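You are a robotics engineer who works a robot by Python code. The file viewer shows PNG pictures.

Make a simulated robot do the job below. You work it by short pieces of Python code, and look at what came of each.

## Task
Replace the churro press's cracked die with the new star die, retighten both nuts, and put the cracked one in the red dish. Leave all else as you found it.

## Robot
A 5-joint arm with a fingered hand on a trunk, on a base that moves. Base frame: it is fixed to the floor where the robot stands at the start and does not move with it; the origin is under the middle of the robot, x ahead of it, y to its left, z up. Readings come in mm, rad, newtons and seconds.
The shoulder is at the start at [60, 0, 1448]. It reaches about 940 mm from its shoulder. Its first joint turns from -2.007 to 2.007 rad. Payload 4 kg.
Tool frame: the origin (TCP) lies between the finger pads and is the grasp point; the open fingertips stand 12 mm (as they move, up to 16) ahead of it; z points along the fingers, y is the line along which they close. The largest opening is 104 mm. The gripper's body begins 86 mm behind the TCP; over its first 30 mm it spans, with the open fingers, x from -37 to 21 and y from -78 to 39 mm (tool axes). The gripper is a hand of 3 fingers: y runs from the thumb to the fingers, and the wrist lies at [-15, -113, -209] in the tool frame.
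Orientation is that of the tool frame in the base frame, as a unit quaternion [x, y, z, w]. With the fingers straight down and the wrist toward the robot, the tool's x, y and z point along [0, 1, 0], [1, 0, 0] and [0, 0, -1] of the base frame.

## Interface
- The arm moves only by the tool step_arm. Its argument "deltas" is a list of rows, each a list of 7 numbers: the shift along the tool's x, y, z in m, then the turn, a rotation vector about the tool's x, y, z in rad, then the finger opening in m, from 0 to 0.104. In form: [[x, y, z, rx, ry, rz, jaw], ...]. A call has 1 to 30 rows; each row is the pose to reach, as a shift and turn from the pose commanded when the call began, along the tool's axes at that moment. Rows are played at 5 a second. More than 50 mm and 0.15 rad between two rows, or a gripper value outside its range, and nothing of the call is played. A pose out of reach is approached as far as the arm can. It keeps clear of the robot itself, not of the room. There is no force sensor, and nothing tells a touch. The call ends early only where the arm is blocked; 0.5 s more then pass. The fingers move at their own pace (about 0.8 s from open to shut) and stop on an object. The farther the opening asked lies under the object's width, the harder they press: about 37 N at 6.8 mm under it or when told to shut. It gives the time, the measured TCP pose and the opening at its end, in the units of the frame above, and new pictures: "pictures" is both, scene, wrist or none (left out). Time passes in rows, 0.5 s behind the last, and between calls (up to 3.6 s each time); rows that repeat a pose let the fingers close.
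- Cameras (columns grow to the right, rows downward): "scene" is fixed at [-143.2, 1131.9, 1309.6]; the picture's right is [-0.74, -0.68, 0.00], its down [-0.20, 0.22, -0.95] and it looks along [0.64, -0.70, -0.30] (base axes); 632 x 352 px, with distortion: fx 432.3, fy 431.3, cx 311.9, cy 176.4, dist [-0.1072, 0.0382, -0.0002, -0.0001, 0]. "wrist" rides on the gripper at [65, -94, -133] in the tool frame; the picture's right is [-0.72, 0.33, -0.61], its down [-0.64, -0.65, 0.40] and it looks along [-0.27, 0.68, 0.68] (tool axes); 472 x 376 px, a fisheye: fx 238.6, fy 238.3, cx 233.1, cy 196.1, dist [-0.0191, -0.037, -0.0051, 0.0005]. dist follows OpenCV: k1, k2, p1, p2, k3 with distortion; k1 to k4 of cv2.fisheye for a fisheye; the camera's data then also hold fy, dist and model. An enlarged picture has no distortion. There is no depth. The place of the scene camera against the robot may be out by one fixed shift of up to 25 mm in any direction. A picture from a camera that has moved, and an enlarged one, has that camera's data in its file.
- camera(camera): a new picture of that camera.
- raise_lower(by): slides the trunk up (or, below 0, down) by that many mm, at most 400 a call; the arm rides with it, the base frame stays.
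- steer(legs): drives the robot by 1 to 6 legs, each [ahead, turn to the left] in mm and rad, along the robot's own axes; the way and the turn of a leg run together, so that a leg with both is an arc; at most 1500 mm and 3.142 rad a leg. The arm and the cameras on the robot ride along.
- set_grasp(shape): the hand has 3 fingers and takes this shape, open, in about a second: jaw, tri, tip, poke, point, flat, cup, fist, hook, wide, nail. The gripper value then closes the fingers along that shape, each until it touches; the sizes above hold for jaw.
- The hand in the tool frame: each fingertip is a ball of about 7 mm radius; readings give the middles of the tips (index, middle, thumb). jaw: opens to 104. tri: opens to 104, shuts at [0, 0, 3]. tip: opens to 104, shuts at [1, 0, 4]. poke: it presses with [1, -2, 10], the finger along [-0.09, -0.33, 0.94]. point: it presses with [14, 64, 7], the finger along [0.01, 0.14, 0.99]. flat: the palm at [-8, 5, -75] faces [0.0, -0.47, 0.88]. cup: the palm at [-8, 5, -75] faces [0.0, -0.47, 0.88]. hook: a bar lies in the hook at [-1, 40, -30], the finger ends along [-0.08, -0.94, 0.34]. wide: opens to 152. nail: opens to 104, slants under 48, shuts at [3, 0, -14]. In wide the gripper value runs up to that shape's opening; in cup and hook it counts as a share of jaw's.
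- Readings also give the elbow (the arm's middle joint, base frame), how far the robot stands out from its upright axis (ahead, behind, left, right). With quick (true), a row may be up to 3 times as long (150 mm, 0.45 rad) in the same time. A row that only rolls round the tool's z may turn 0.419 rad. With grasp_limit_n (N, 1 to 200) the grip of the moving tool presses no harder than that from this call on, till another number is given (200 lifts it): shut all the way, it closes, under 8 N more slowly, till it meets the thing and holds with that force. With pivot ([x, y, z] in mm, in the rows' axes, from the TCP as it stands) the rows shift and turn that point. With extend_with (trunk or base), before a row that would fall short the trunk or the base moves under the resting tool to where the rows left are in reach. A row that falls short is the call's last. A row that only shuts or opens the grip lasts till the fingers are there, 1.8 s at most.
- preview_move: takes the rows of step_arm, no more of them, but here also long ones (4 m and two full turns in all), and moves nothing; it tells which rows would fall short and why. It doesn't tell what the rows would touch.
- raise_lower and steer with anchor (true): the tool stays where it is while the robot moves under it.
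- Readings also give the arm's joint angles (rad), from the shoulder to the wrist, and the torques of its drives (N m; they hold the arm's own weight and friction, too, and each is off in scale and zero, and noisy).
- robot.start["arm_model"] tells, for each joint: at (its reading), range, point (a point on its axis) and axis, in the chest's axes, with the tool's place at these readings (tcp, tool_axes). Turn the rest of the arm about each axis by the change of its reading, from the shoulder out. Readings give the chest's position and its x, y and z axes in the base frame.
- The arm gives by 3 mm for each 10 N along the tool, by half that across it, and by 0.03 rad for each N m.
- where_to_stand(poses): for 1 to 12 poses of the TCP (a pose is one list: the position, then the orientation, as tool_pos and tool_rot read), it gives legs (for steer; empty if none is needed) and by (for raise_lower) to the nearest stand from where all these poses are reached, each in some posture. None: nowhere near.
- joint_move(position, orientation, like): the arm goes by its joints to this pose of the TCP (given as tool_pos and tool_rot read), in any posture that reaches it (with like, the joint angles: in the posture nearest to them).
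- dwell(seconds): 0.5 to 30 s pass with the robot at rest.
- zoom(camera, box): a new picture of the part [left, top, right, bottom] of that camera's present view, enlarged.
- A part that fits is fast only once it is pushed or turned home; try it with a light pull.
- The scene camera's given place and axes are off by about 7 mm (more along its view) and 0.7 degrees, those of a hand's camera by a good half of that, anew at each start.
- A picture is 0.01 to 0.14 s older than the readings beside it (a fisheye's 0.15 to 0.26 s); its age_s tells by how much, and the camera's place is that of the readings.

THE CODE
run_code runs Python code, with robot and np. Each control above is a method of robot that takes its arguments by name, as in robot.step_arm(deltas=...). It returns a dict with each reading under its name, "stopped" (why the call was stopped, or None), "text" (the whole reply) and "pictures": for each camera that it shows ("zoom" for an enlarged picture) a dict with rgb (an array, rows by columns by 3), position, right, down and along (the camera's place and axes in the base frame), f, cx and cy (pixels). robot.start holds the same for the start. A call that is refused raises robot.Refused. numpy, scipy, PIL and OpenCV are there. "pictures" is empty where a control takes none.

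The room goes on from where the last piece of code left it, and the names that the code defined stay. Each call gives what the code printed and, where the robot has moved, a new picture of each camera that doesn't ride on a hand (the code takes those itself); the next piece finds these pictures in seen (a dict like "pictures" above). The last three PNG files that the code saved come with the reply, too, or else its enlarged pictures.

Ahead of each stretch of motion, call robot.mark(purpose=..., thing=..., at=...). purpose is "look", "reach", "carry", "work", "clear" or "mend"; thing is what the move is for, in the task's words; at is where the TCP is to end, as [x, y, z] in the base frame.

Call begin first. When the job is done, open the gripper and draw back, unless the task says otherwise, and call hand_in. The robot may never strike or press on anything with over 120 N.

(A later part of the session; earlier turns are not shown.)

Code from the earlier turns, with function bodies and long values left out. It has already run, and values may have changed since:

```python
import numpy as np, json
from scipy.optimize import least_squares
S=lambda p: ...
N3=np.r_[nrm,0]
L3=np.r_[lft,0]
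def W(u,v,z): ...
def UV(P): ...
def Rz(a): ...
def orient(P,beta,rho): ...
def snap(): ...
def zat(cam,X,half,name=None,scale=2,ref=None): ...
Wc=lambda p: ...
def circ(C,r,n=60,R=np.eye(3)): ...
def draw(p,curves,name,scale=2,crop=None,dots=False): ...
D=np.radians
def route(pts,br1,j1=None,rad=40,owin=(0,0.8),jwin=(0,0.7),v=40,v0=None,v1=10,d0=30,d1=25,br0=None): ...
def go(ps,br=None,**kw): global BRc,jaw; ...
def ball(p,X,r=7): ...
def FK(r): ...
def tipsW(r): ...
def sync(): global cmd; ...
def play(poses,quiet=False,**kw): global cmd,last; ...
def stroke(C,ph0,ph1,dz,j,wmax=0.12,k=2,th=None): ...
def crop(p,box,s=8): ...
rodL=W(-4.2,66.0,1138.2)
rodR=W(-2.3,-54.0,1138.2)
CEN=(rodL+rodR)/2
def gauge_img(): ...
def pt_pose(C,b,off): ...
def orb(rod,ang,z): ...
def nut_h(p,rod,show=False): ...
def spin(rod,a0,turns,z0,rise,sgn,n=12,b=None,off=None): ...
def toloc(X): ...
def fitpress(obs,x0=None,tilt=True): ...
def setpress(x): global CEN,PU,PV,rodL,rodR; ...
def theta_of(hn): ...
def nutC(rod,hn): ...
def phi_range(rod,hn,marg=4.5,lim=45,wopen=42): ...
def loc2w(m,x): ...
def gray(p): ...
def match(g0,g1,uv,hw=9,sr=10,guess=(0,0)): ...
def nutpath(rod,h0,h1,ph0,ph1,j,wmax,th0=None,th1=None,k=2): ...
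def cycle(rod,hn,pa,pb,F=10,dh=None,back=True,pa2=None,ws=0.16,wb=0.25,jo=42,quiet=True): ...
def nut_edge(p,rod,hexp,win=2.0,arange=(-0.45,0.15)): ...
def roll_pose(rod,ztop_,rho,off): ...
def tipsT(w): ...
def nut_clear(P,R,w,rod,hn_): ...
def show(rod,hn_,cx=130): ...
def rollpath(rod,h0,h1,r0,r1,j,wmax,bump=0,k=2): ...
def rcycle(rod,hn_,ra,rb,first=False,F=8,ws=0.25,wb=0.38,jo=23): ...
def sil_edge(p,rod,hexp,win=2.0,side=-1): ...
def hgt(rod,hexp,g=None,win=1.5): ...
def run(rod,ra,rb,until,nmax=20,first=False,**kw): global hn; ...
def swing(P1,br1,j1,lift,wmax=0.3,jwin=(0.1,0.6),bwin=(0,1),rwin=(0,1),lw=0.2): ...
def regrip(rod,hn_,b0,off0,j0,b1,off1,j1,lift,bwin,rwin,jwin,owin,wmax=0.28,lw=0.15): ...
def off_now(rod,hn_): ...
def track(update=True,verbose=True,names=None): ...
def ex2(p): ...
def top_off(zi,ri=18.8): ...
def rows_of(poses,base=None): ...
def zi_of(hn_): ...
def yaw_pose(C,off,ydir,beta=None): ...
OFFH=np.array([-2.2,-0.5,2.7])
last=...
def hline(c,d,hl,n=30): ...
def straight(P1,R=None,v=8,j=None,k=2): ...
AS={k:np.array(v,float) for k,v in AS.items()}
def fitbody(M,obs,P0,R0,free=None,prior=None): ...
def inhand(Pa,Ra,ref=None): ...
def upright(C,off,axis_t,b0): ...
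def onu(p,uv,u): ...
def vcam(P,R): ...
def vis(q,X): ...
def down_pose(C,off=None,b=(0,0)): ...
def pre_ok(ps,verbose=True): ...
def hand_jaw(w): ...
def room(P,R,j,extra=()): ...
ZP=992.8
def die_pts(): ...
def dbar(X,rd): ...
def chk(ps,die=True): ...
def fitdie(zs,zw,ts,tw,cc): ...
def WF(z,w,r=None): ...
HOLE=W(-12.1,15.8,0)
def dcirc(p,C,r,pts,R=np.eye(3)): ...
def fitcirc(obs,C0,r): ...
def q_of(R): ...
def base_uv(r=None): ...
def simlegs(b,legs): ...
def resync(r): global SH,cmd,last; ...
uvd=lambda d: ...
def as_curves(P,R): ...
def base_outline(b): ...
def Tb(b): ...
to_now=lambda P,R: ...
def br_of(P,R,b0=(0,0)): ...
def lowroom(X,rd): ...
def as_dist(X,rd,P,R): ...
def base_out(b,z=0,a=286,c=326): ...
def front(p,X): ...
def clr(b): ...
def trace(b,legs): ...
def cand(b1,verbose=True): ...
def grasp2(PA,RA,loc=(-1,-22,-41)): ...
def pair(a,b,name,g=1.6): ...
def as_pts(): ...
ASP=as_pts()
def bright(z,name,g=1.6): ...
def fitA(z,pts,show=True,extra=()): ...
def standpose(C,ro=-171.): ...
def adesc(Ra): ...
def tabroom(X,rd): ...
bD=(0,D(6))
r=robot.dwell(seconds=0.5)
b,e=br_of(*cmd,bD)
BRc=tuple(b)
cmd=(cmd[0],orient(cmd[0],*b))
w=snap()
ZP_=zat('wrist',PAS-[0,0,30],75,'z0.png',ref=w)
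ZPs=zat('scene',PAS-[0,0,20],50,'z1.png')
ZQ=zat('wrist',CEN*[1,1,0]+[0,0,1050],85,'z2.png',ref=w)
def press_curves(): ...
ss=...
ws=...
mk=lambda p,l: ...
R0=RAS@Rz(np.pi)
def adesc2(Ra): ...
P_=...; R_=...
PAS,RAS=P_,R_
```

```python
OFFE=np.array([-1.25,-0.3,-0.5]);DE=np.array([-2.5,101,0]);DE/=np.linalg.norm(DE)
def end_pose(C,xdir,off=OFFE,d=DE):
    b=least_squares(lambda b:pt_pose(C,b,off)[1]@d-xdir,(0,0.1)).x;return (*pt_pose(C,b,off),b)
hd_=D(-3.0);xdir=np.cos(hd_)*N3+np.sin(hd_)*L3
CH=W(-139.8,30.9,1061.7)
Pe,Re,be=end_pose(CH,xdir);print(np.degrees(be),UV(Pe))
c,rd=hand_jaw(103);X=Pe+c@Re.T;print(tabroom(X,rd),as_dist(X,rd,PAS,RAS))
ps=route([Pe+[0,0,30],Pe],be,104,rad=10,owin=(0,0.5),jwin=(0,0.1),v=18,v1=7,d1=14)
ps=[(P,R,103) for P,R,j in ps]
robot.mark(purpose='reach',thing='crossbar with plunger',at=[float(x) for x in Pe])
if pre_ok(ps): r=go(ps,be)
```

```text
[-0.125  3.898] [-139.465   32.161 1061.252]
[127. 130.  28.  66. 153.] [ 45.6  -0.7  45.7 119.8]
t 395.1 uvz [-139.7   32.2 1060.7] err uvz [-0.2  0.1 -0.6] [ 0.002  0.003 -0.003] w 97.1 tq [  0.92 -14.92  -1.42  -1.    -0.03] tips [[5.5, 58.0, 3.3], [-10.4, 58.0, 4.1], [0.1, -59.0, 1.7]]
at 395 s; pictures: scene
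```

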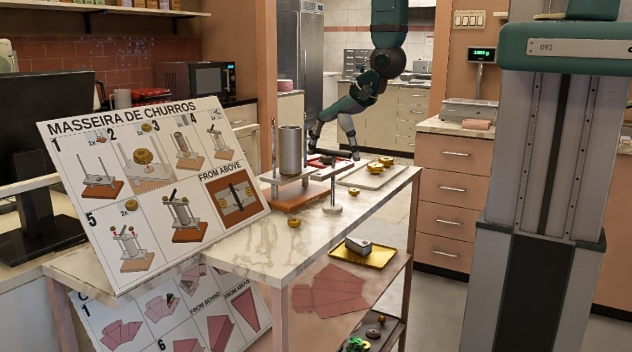

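```python
w=snap();Pm,Rm=FK(last)
ZR=zat('wrist',CH,100,'z0.png',ref=w)
ZRs=zat('scene',CH,36,'z1.png')
tips=[Pm+Rm@np.array(t) for t in last['fingertips']]
print([(RAS.T@(t-PAS)).round(1) for t in tips])
def hcur(P,R): return as_curves(P,R)[1]
draw(Wc(ZR),[hcur(PAS,RAS),np.vstack([ball(Wc(ZR),t,7) for t in tips])] if False else [hcur(PAS,RAS),np.array(tips)],'z0.png')
draw(S(ZRs),[hcur(PAS,RAS),np.array(tips)],'z1.png')
```

```text
[array([58.5,  8.3, -3.5]), array([58.9, -7.6, -4.9]), array([-58.3,   0.2,  -3.6])]
at 395 s; pictures: z0.png, z1.png
```

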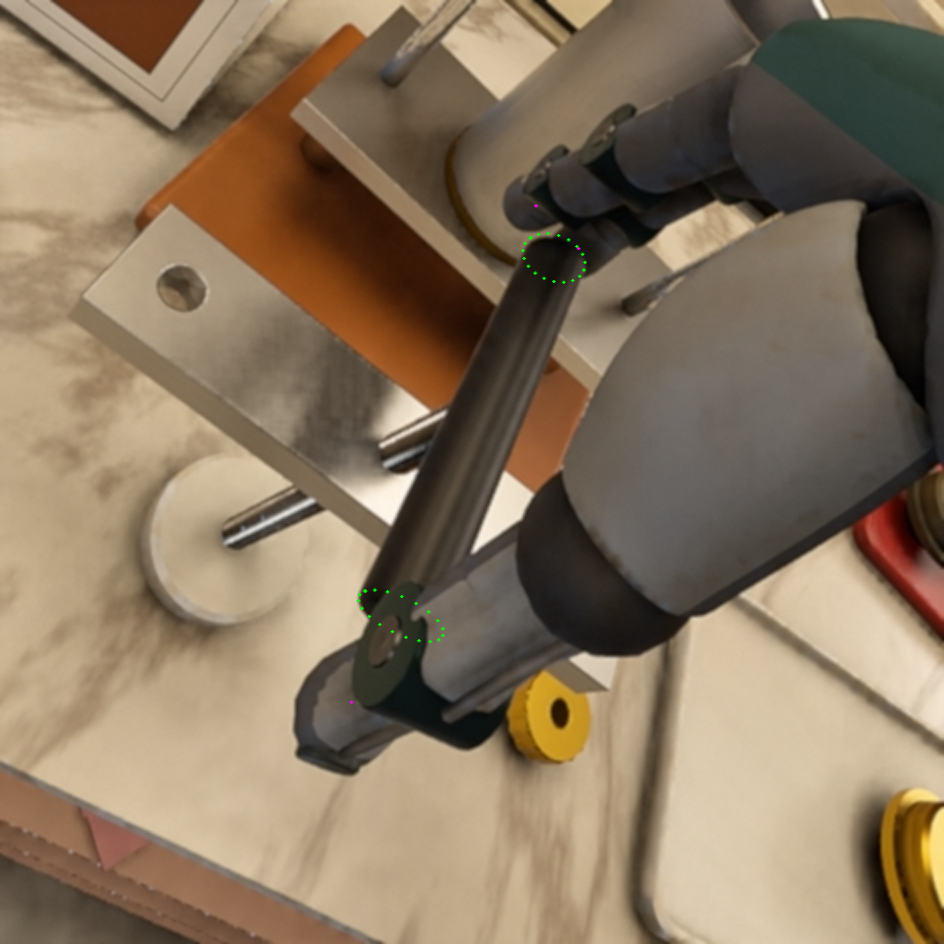

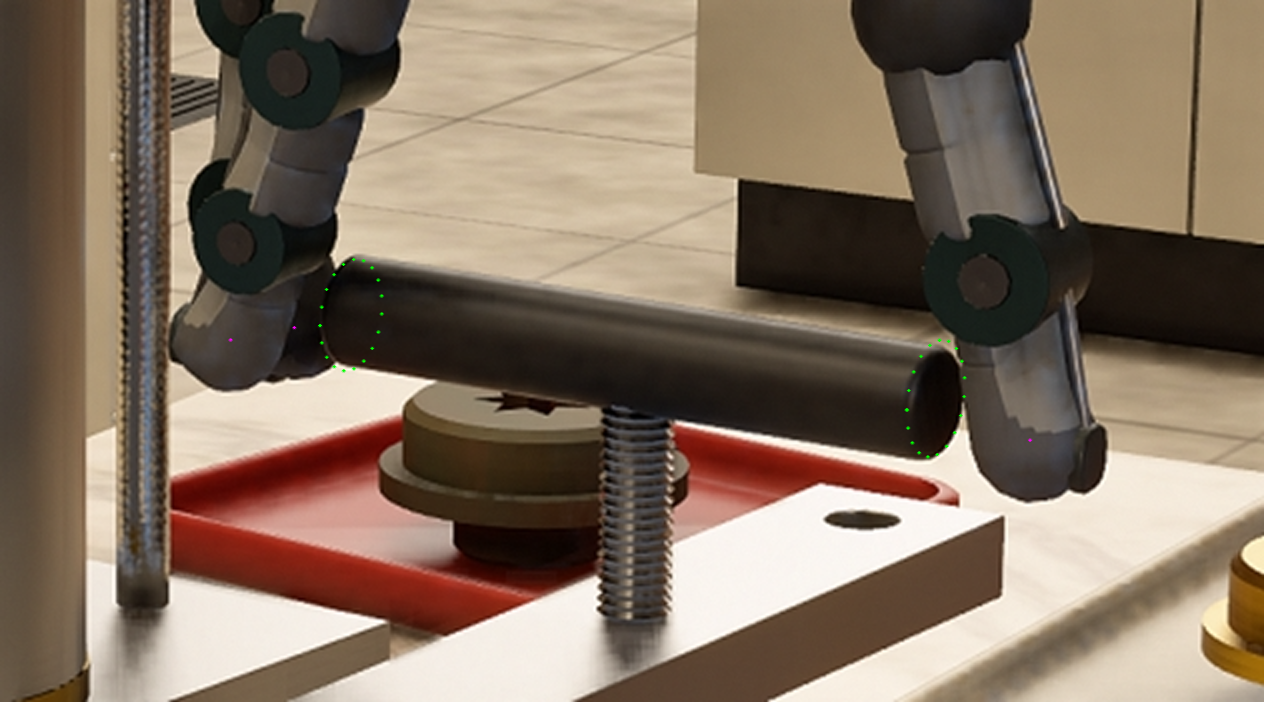

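```python
r=go([(cmd[0],cmd[1],94),(cmd[0],cmd[1],74)],grasp_limit_n=16)
```

```text
t 396.4 uvz [-140.2   32.2 1061.2] err uvz [-0.7  0.1 -0. ] [ 0.001  0.007 -0.003] w 90.9 tq [  1.33 -15.05  -2.55  -1.23  -0.05] tips [[6.3, 40.0, 6.7], [-12.0, 55.3, 4.6], [1.0, -42.5, 5.4]]
at 396 s; pictures: scene
```

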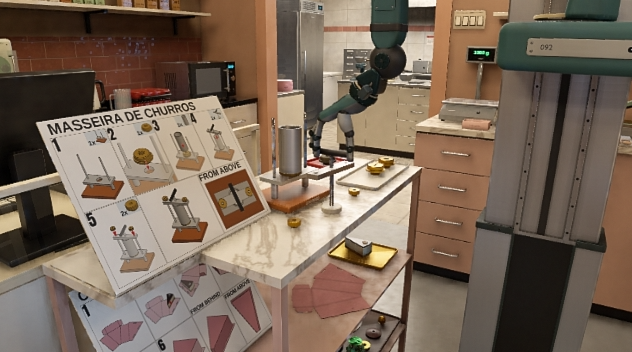

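```python
w=snap();Pm,Rm=FK(last)
ZR=zat('wrist',CH,100,'z0.png',ref=w)
ZRs=zat('scene',CH,36,'z1.png')
tips=[Pm+Rm@np.array(t) for t in last['fingertips']]
print([(RAS.T@(t-PAS)).round(1) for t in tips])
draw(Wc(ZR),as_curves(PAS,RAS),'z0.png')
draw(S(ZRs),as_curves(PAS,RAS),'z1.png')
```

```text
[array([40. ,  8.8, -6.7]), array([55.7, -9.3, -5.2]), array([-42.3,   1.5,  -6.4])]
at 396 s; pictures: z0.png, z1.png
```

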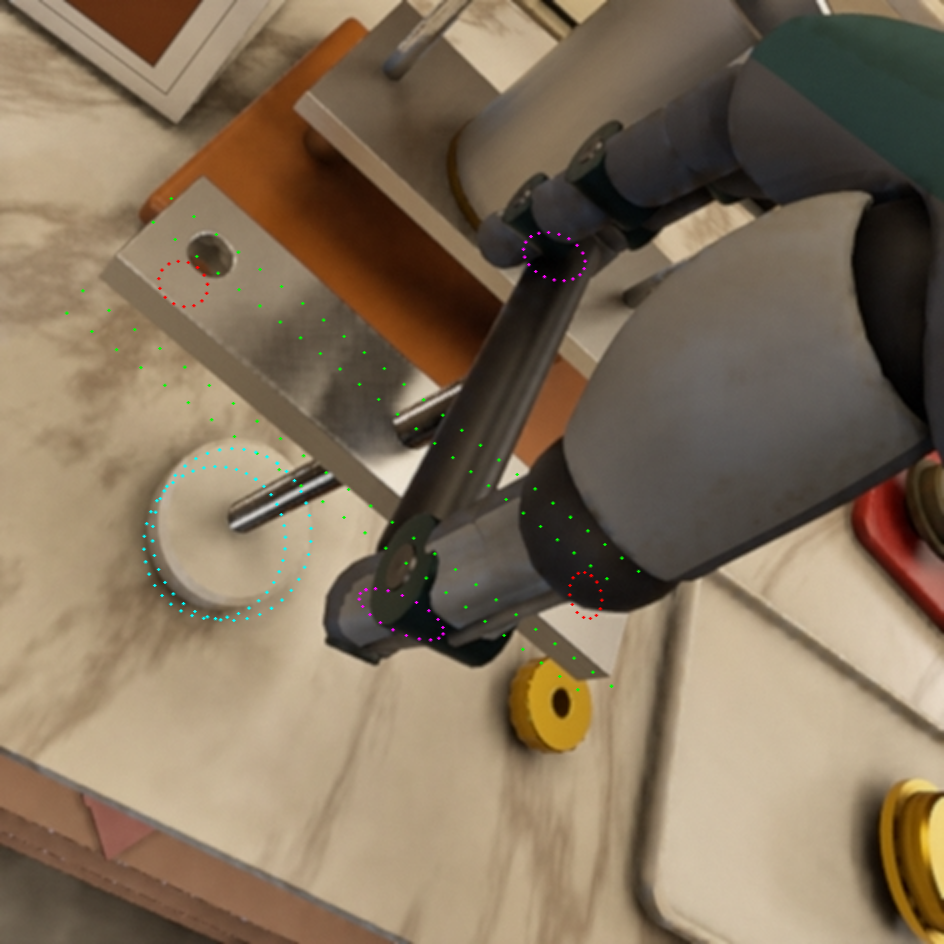

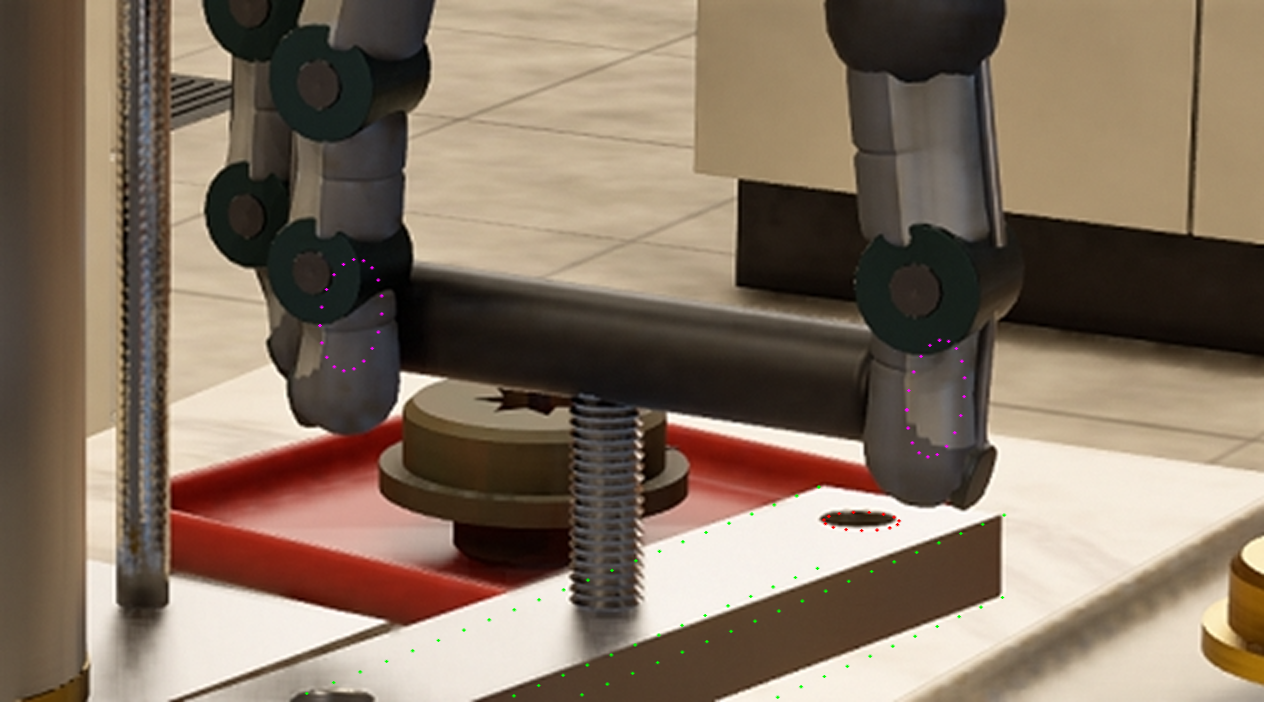

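```python
ZSs=zat('scene',CH-[0,0,65],85,'z1.png')
ZS2=zat('scene',CH-[0,0,30],50,'z2.png')
ZS=zat('wrist',CH-[0,0,15],85,'z0.png',ref=w)
```

```text
at 396 s; pictures: z1.png, z2.png, z0.png
```

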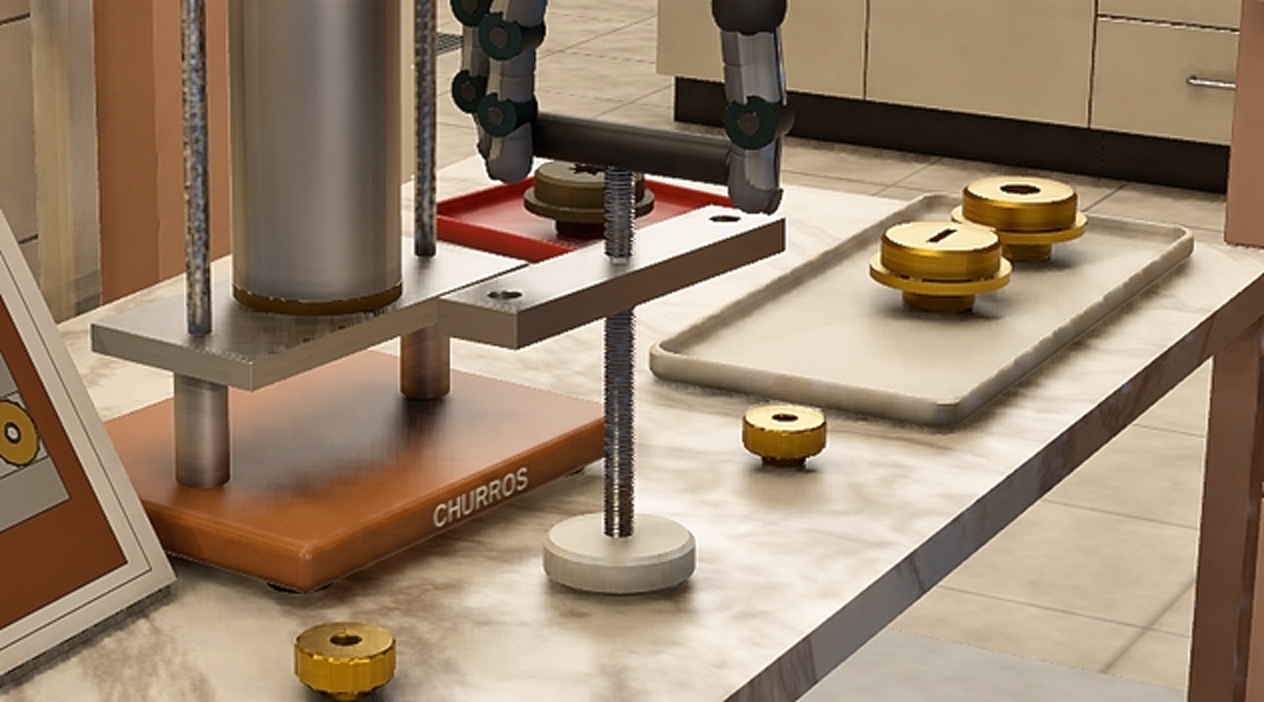

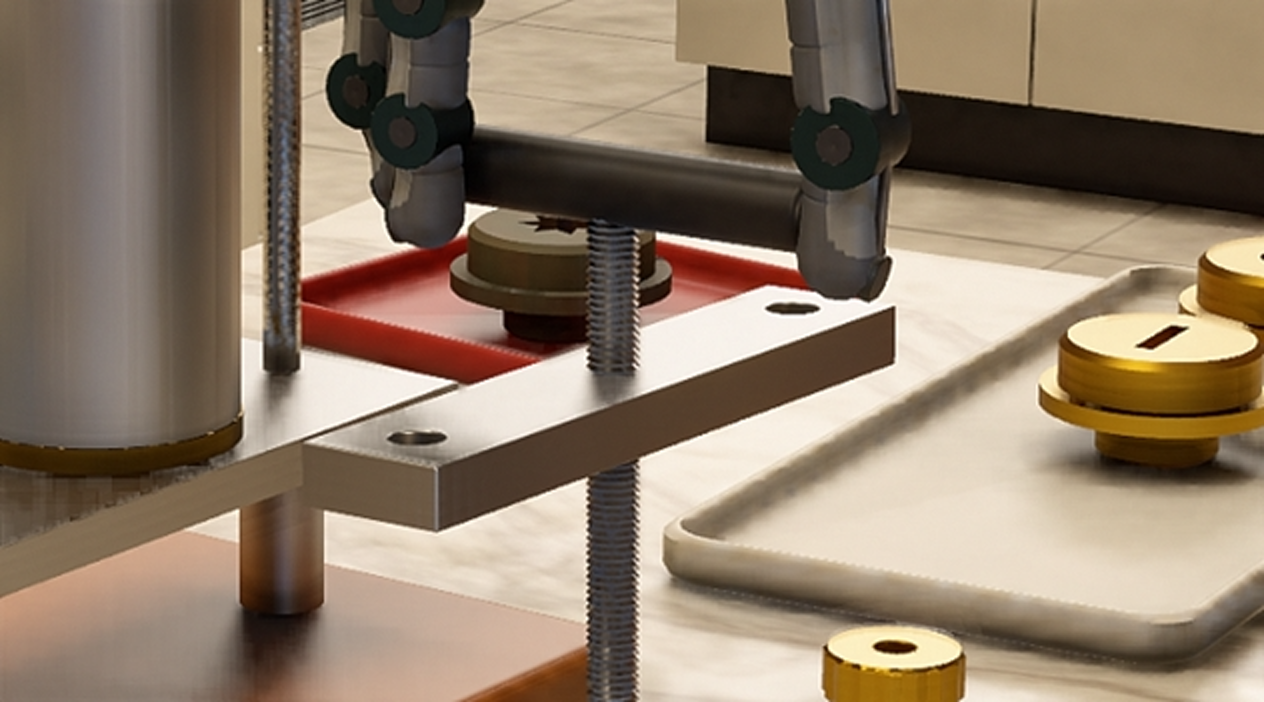

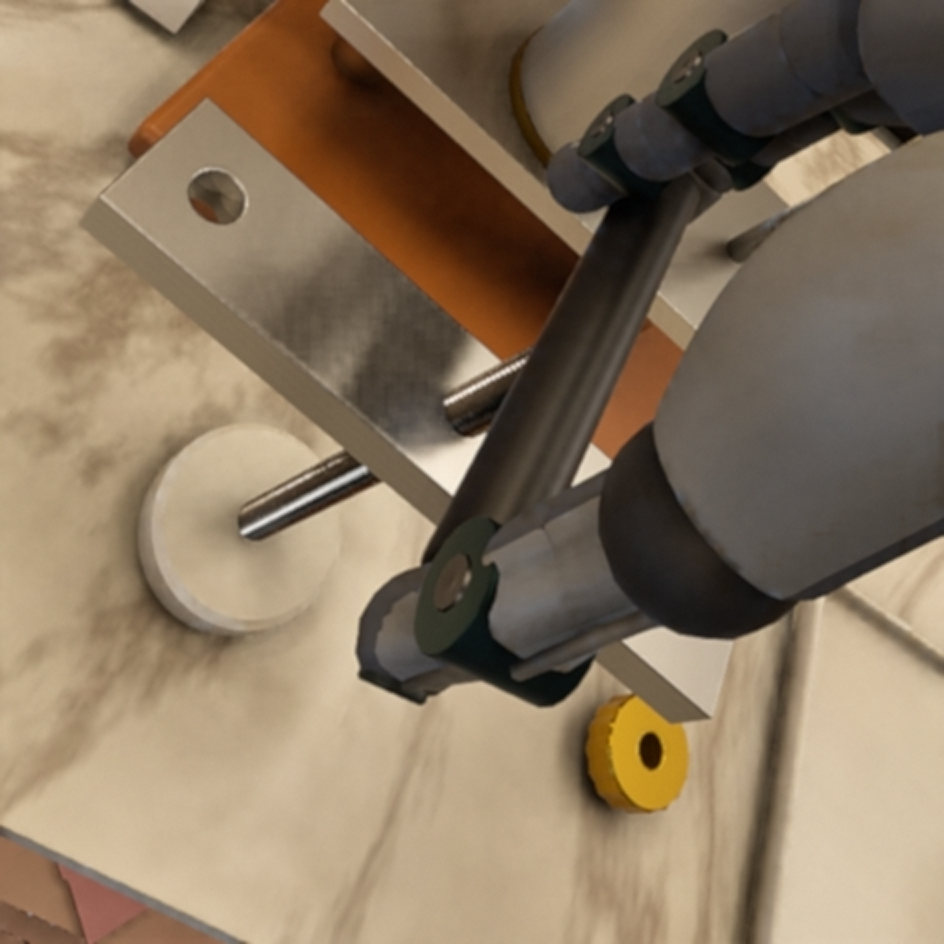

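```python
ss=[('LB',(303,443),1.5),('LF',(438,467),1.5),('LBb',(303,506),2),('LFb',(438,531),1.5),('holeL',(417,437),1.5),('holeR',(792,309),1.5),('RF',(894,306),1.5),('RFb',(894,365),1.5),('RB',(768,285),3),('sp',(612,367),3)]
s2=[('pist',(619,533),2),('LF',(518,313),1.5),('RF',(784,217),1.5)]
ws=[('LB',(208,97),2),('LF',(100,196),2),('LFb',(81,222),3),('holeL',(218,196),2),('RF',(711,717),2),('pist',(251,524),4),('sp',(462,416),5)]
P_,R_,_=fitbody(AS,mk(S(ZS2),ss)+mk(S(ZSs),s2)+mk(Wc(ZS),ws),PAS,RAS);print(UV(P_).round(1),adesc2(R_),UV(P_+R_@AS['bot']))
print([(R_.T@(t-P_)).round(1) for t in tips])
print('ends in tool',Rm.T@(P_+R_@AS['hF']-Pm),Rm.T@(P_+R_@AS['hN']-Pm))
draw(Wc(ZS),as_curves(P_,R_),'z0.png');draw(S(ZS2),as_curves(P_,R_),'z1.png')
```

```text
loc [-123.4    1.1 1062.2] tilt of axis (u,v) deg [ 1.93 -0.93] yaw -0.35 free 0.0 rms 1.0
[-134.7   29.3 1062.2] [ 1.82 -1.13 -6.34] [-139.207   32.127  921.056]
[array([33.8, 11.9, -6.6]), array([50.5, -5.1, -4.5]), array([-48. ,  -0. ,  -7.6])]
ends in tool [-6.293 49.963  0.046] [  0.953 -38.915  -2.156]
at 396 s; pictures: z0.png, z1.png
```

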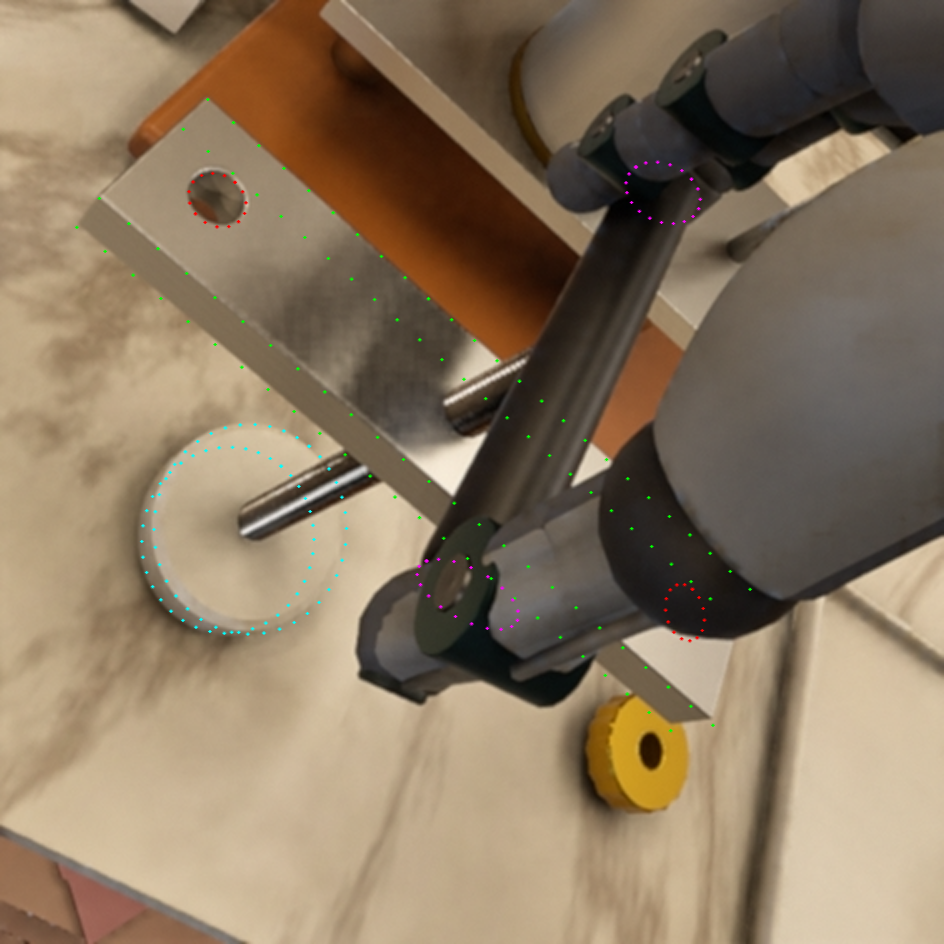

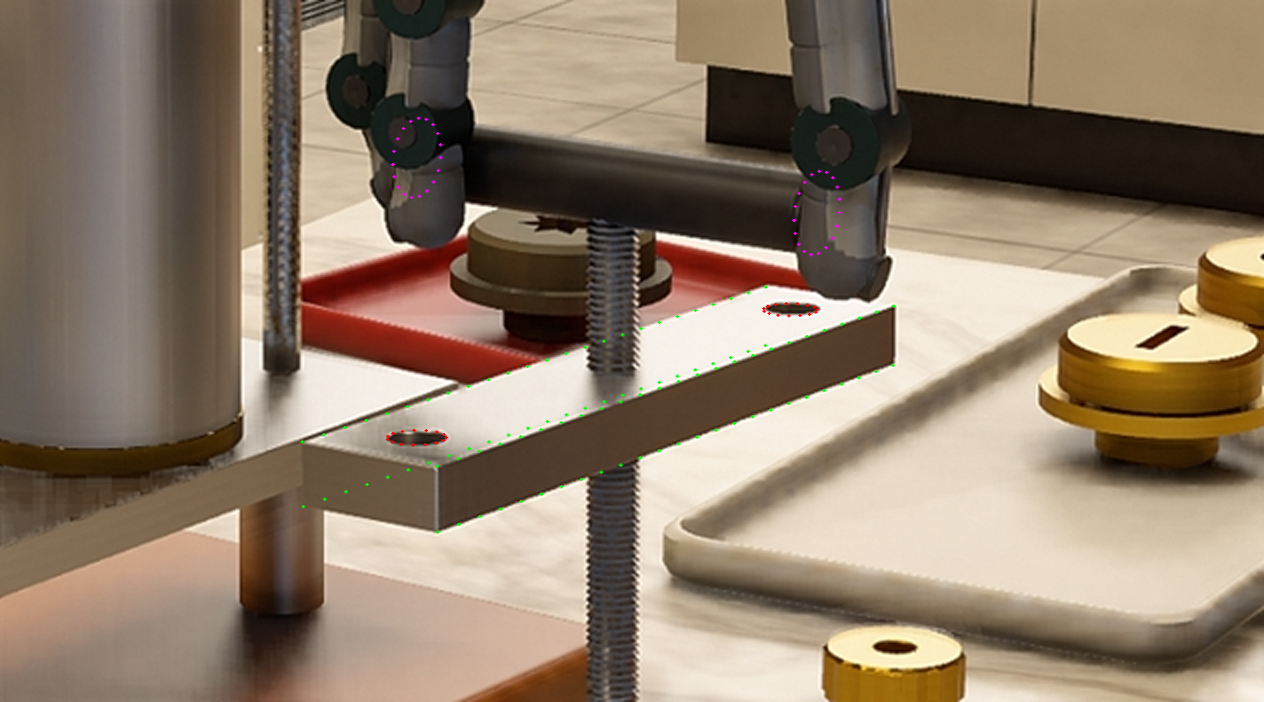

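```python
OFFA,RINA=inhand(P_,R_,FK(last));RIN0=RINA.copy();OFFA0=OFFA.copy()
HB2=[110,90,350,330]
HA=robot.zoom(camera='wrist',box=HB2)['pictures']['zoom']
P0=cmd[0].copy()
robot.mark(purpose='carry',thing='crossbar with plunger',at=[float(x) for x in np.r_[CEN[:2],1155]])
r=go([(P0+[0,0,k],cmd[1],74) for k in (1.5,4,6,7)])
```

```text
t 397.7 uvz [-138.9   31.8 1066.4] err uvz [ 0.6 -0.3 -1.9] [ 0.002  0.003 -0.004] w 91.7 tq [  1.45 -17.26  -2.24  -1.87  -0.04] tips [[5.2, 40.8, 6.8], [-12.0, 55.5, 4.6], [0.0, -42.9, 5.1]]
at 398 s; pictures: scene, 640_zoom.png
```

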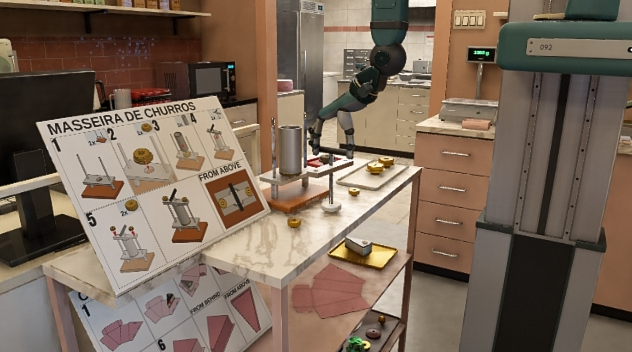

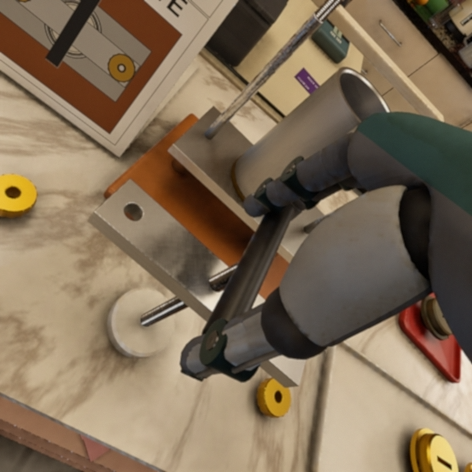

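```python
w=snap();Pm,Rm=FK(last)
HB_=robot.zoom(camera='wrist',box=HB2)['pictures']['zoom'];pair(HA,HB_,'z0.png',1.1)
ZTs=zat('scene',CH-[0,0,65],85,'z1.png')
draw(S(ZTs),as_curves(Pm+Rm@OFFA,Rm@RINA),'z1.png')
ZT2=zat('scene',CH-[0,0,25],50,'z2.png')
```

```text
at 398 s; pictures: z0.png, z1.png, z2.png
```

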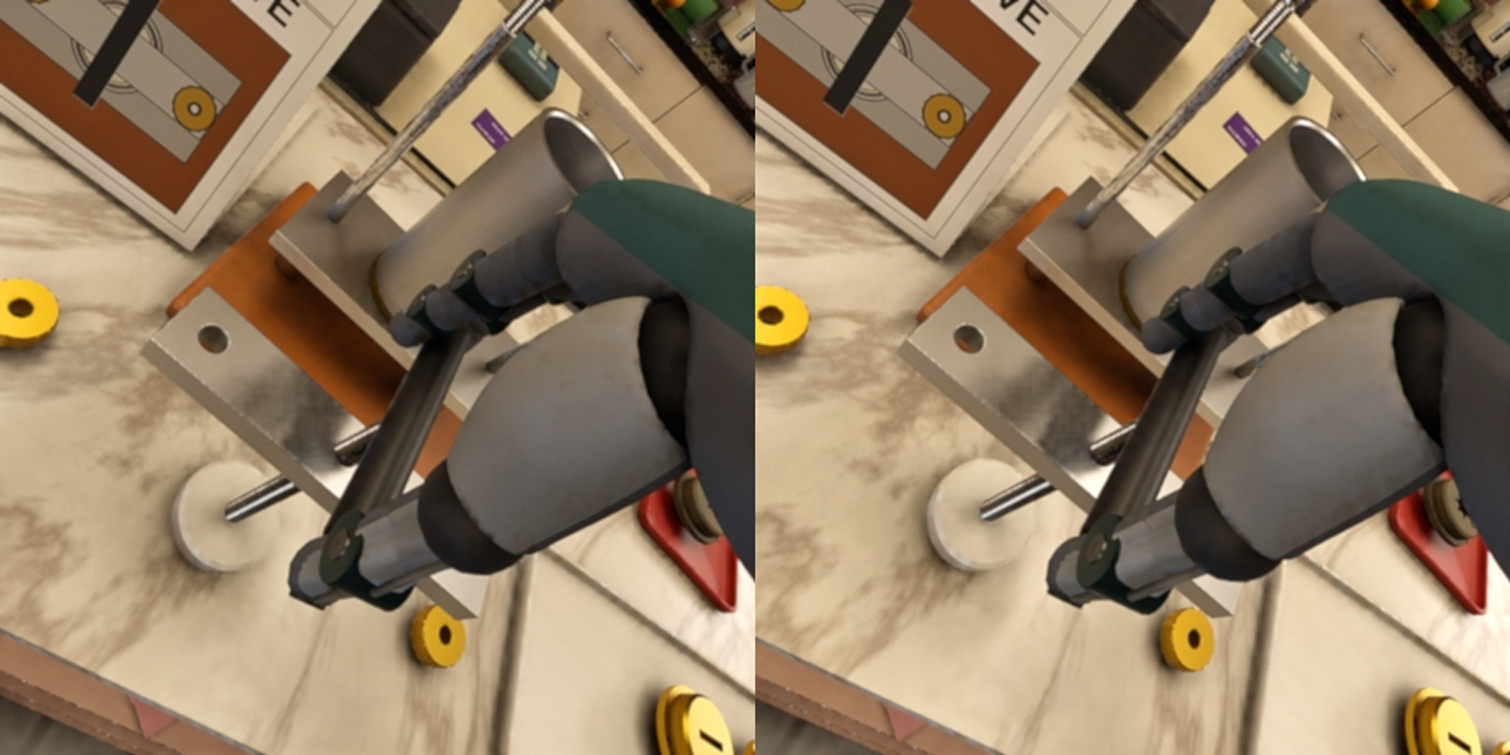

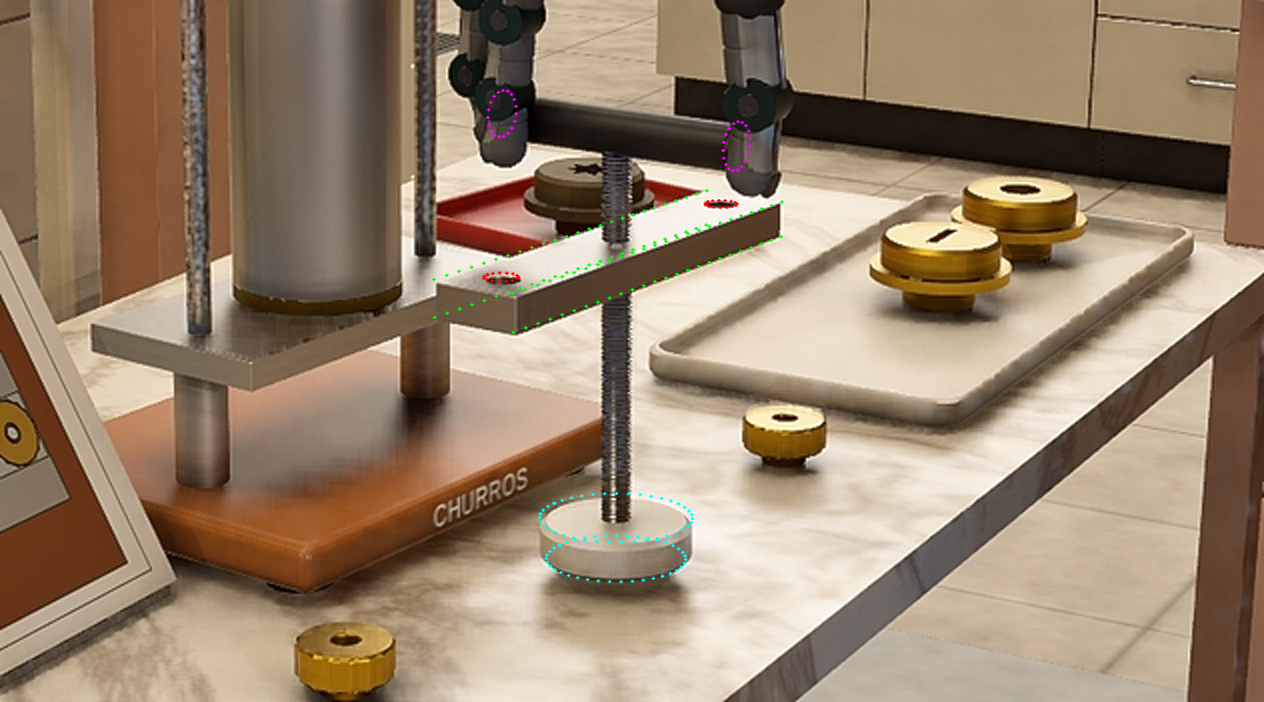

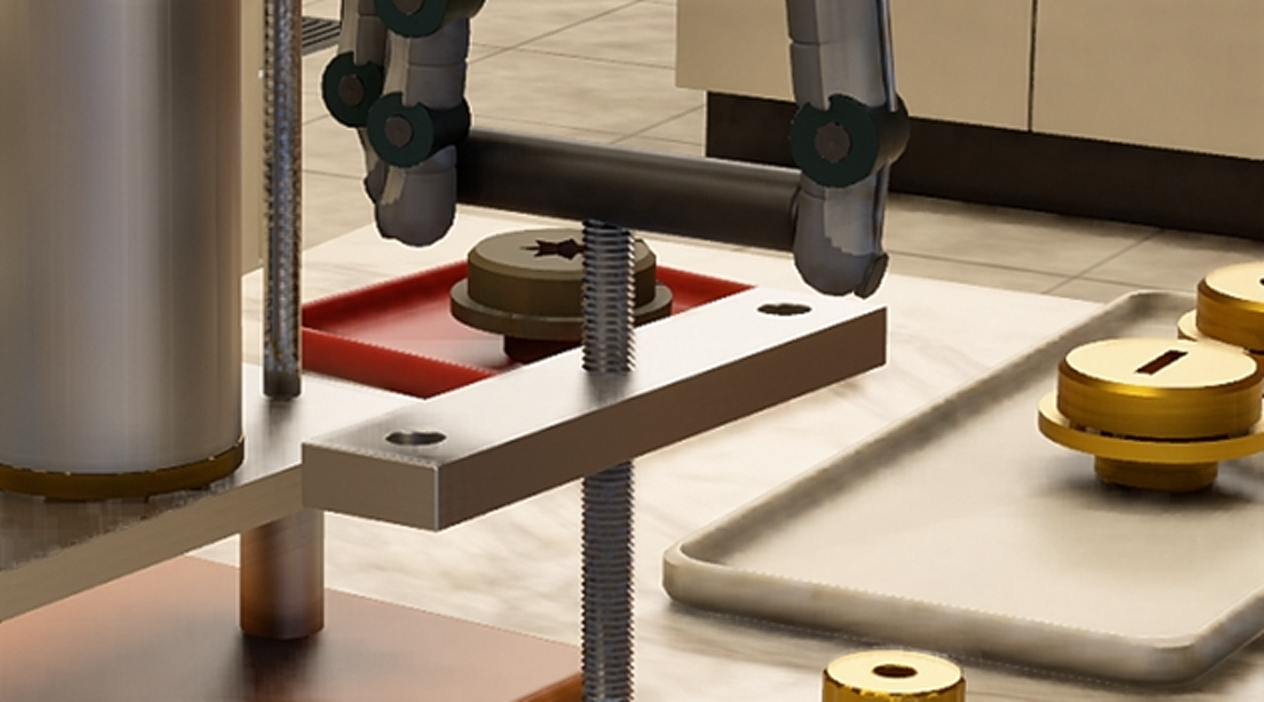

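```python
ss=[('LB',(303,443),1.5),('LF',(438,467),1.5),('LBb',(303,506),1.5),('LFb',(438,531),1.5),('holeL',(415,438),1.5),('holeR',(785,310),1.5),('RF',(886,308),1.5),('RFb',(886,366),1.5),('RB',(759,286),3),('sp',(608,368),3)]
s2=[('pist',(616,518),2)]
ws=[('LB',((964-755)/0.8,287/0.8),2.5),('holeL',((969-755)/0.8,339/0.8),2.5),('LF',((909-755)/0.8,339/0.8),2.5),('RF',((1233-755)/0.8,616/0.8),2.5),('pist',((989-755)/0.8,511/0.8),4)]
P_,R_,_=fitbody(AS,mk(S(ZT2),ss)+mk(S(ZTs),s2)+mk(Wc(HB_),ws),P_+[0,0,5],R_);print(UV(P_).round(1),adesc2(R_),UV(P_+R_@AS['bot']))
OFFA,RINA=inhand(P_,R_)   # against the commanded pose: includes the arm's sag under this load
def as_pose(C,pt,yaw=-6.0,tu=0.):
    off=OFFA+RINA@pt
    f=lambda b:(adesc_raw(pt_pose(C,b,off)[1]@RINA)[[0,2]]-[tu,yaw])
    b=least_squares(f,BRc).x;P,R=pt_pose(C,b,off);return P,R,b
def adesc_raw(Ra): return np.degrees([Ra[:,2]@N3,Ra[:,2]@L3,np.arctan2(Ra[:,0]@L3,Ra[:,0]@N3)])
Pa,Ra,ba=as_pose(HOLE+[0,0,1108+12],AS['bot']);print(np.degrees(ba),UV(Pa),adesc2(Ra@RINA))
P0=cmd[0].copy()
ps=route([np.r_[(P0+22*N3-3*L3)[:2],Pa[2]+6],Pa+[0,0,6]-25*N3,Pa],ba,rad=35,owin=(0.05,0.7),v=22,v0=8,v1=7,d0=5,d1=10)
for P,R,j in ps:
    c,rd=hand_jaw(90);X=P+c@R.T;Y=P+R@OFFA+ASP@(R@RINA).T
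    print(UV(P).round(0),tabroom(X,rd),tabroom(Y,0*Y[:,0]))
print(len(ps),pre_ok(ps))
```

```text
loc [-122.5    0.5 1066.5] tilt of axis (u,v) deg [ 1.53 -0.86] yaw 0.24 free 0.0 rms 0.59
[-133.8   28.7 1066.5] [ 1.43 -1.02 -5.76] [-137.341   31.211  925.396]
[-1.559  2.256] [ -17.772   19.215 1262.721] [-0.   -0.04 -6.  ]
[-139.   32. 1072.] [138. 138.  33.  70. 160.] [  7. 116.  29.  89.  84.]
[-138.   32. 1082.] [148. 142.  32.  69. 168.] [ 16. 116.  28.  89.  85.]
[-136.   32. 1097.] [163. 147.  31.  68. 180.] [ 32. 118.  29.  87.  87.]
[-134.   31. 1118.] [184. 154.  34.  66. 198.] [ 52. 123.  40.  85.  94.]
[-132.   31. 1139.] [205. 161.  40.  65. 216.] [ 73. 130.  47.  84. 104.]
[-129.   31. 1160.] [226. 168.  52.  70. 235.] [ 94. 137.  57.  84. 117.]
[-127.   30. 1181.] [246. 176.  69.  78. 254.] [116. 143.  58.  88. 132.]
[-125.   30. 1201.] [267. 183.  87.  87. 273.] [137. 150.  55.  90. 148.]
[-123.   30. 1222.] [288. 191. 107. 100. 293.] [158. 157.  52.  93. 165.]
[-120.   29. 1243.] [308. 198. 127. 114. 313.] [179. 163.  49.  90. 182.]
[-109.   28. 1261.] [326. 198. 143. 125. 327.] [196. 163.  39.  81. 198.]
[ -89.   25. 1268.] [333. 187. 150. 127. 332.] [204. 153.  25.  65. 206.]
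[ -69.   23. 1269.] [334. 173. 150. 125. 331.] [204. 140.  18.  49. 210.]
[ -49.   21. 1268.] [333. 160. 149. 126. 331.] [203. 128.  17.  38. 214.]
[ -36.   20. 1266.] [331. 151. 148. 126. 331.] [202. 120.  15.  33. 217.]
[ -28.   19. 1265.] [330. 146. 147. 127. 330.] [200. 115.  14.  32. 219.]
[ -21.   19. 1263.] [328. 142. 146. 127. 330.] [199. 110.  13.  31. 221.]
[ -18.   19. 1263.] [328. 139. 145. 128. 330.] [198. 108.  12.  31. 222.]
18 True
at 398 s; pictures: scene
```

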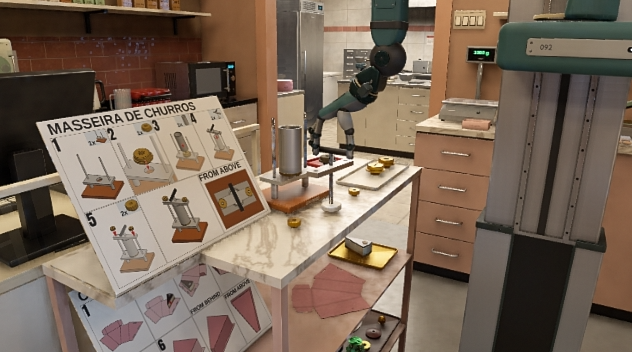

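```python
r=robot.dwell(seconds=2.0);last=r;print(r['fingertips'],r['width'])
HC=robot.zoom(camera='wrist',box=HB2)['pictures']['zoom']
ZT3=zat('scene',CH-[0,0,25],50,None)
for nm,uv in (('LB',(303,443)),('LF',(438,467)),('RF',(886,308)),('hole',(415,438)),('thumb',(833,143)),('mid',(350,90))):
    print(nm,match(gray(ZT2),gray(ZT3),np.array(uv)/2))
```

```text
[[5.2, 40.8, 6.8], [-11.3, 56.2, 3.6], [-0.8, -43.1, 4.3]] 91.4
LB (array([ 2.911, -0.121]), np.float32(0.99121886))
LF (array([3.854, 0.138]), np.float32(0.9919996))
RF (array([-0.706,  0.05 ]), np.float32(0.9611149))
hole (array([2.934, 0.03 ]), np.float32(0.99673784))
thumb (array([ 1.701, -0.314]), np.float32(0.9599861))
mid (array([ 0.042, -0.132]), np.float32(0.9801154))
at 400 s; pictures: scene, 650_zoom.png, 651_zoom.png
```

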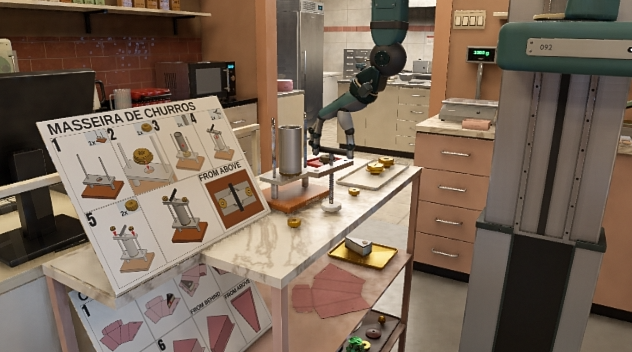

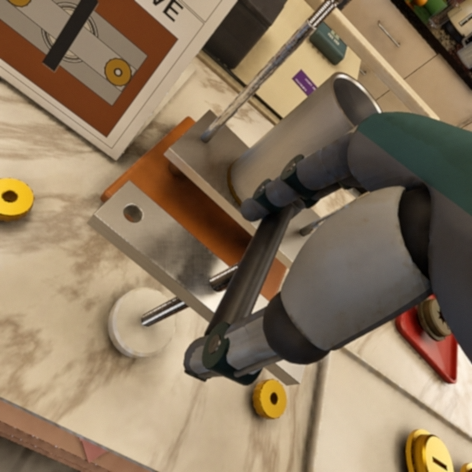

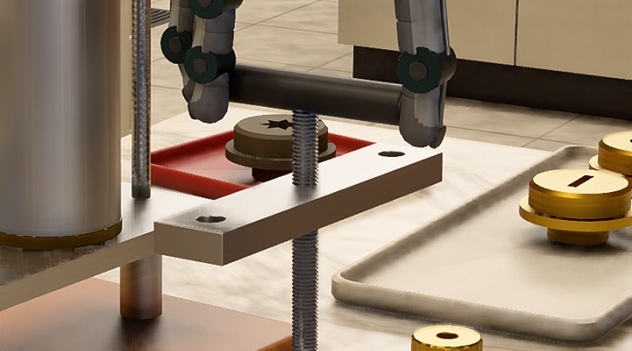

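```python
robot.mark(purpose='carry',thing='crossbar with plunger',at=[float(x) for x in Pa-[0,0,106]])
r=go(ps,ba)
```

```text
t 403.8 uvz [ -17.6   18.6 1262. ] err uvz [ 0.2 -0.6 -0.7] [-0.001 -0.001  0.   ] w 89.9 tq [  0.75 -17.56  -7.33  -1.9    0.03] tips [[5.8, 41.4, 5.8], [-10.4, 55.5, 4.5], [0.1, -44.0, 4.0]]
at 404 s; pictures: scene
```

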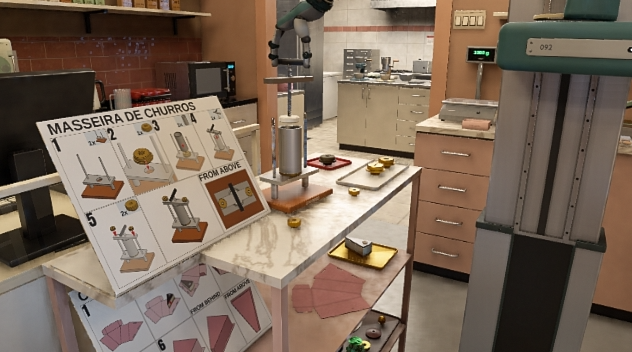

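```python
w=snap();Pm,Rm=FK(last);Pc,Rc=cmd[0]+cmd[1]@OFFA,cmd[1]@RINA
ZU=zat('wrist',Pc-[0,0,70],70,'z0.png',ref=w)
ZUs=zat('scene',Pc-[0,0,140],26,'z1.png')
ZU2=zat('scene',Pc-[0,0,30],50,'z2.png')
```

```text
at 404 s; pictures: z0.png, z1.png, z2.png
```

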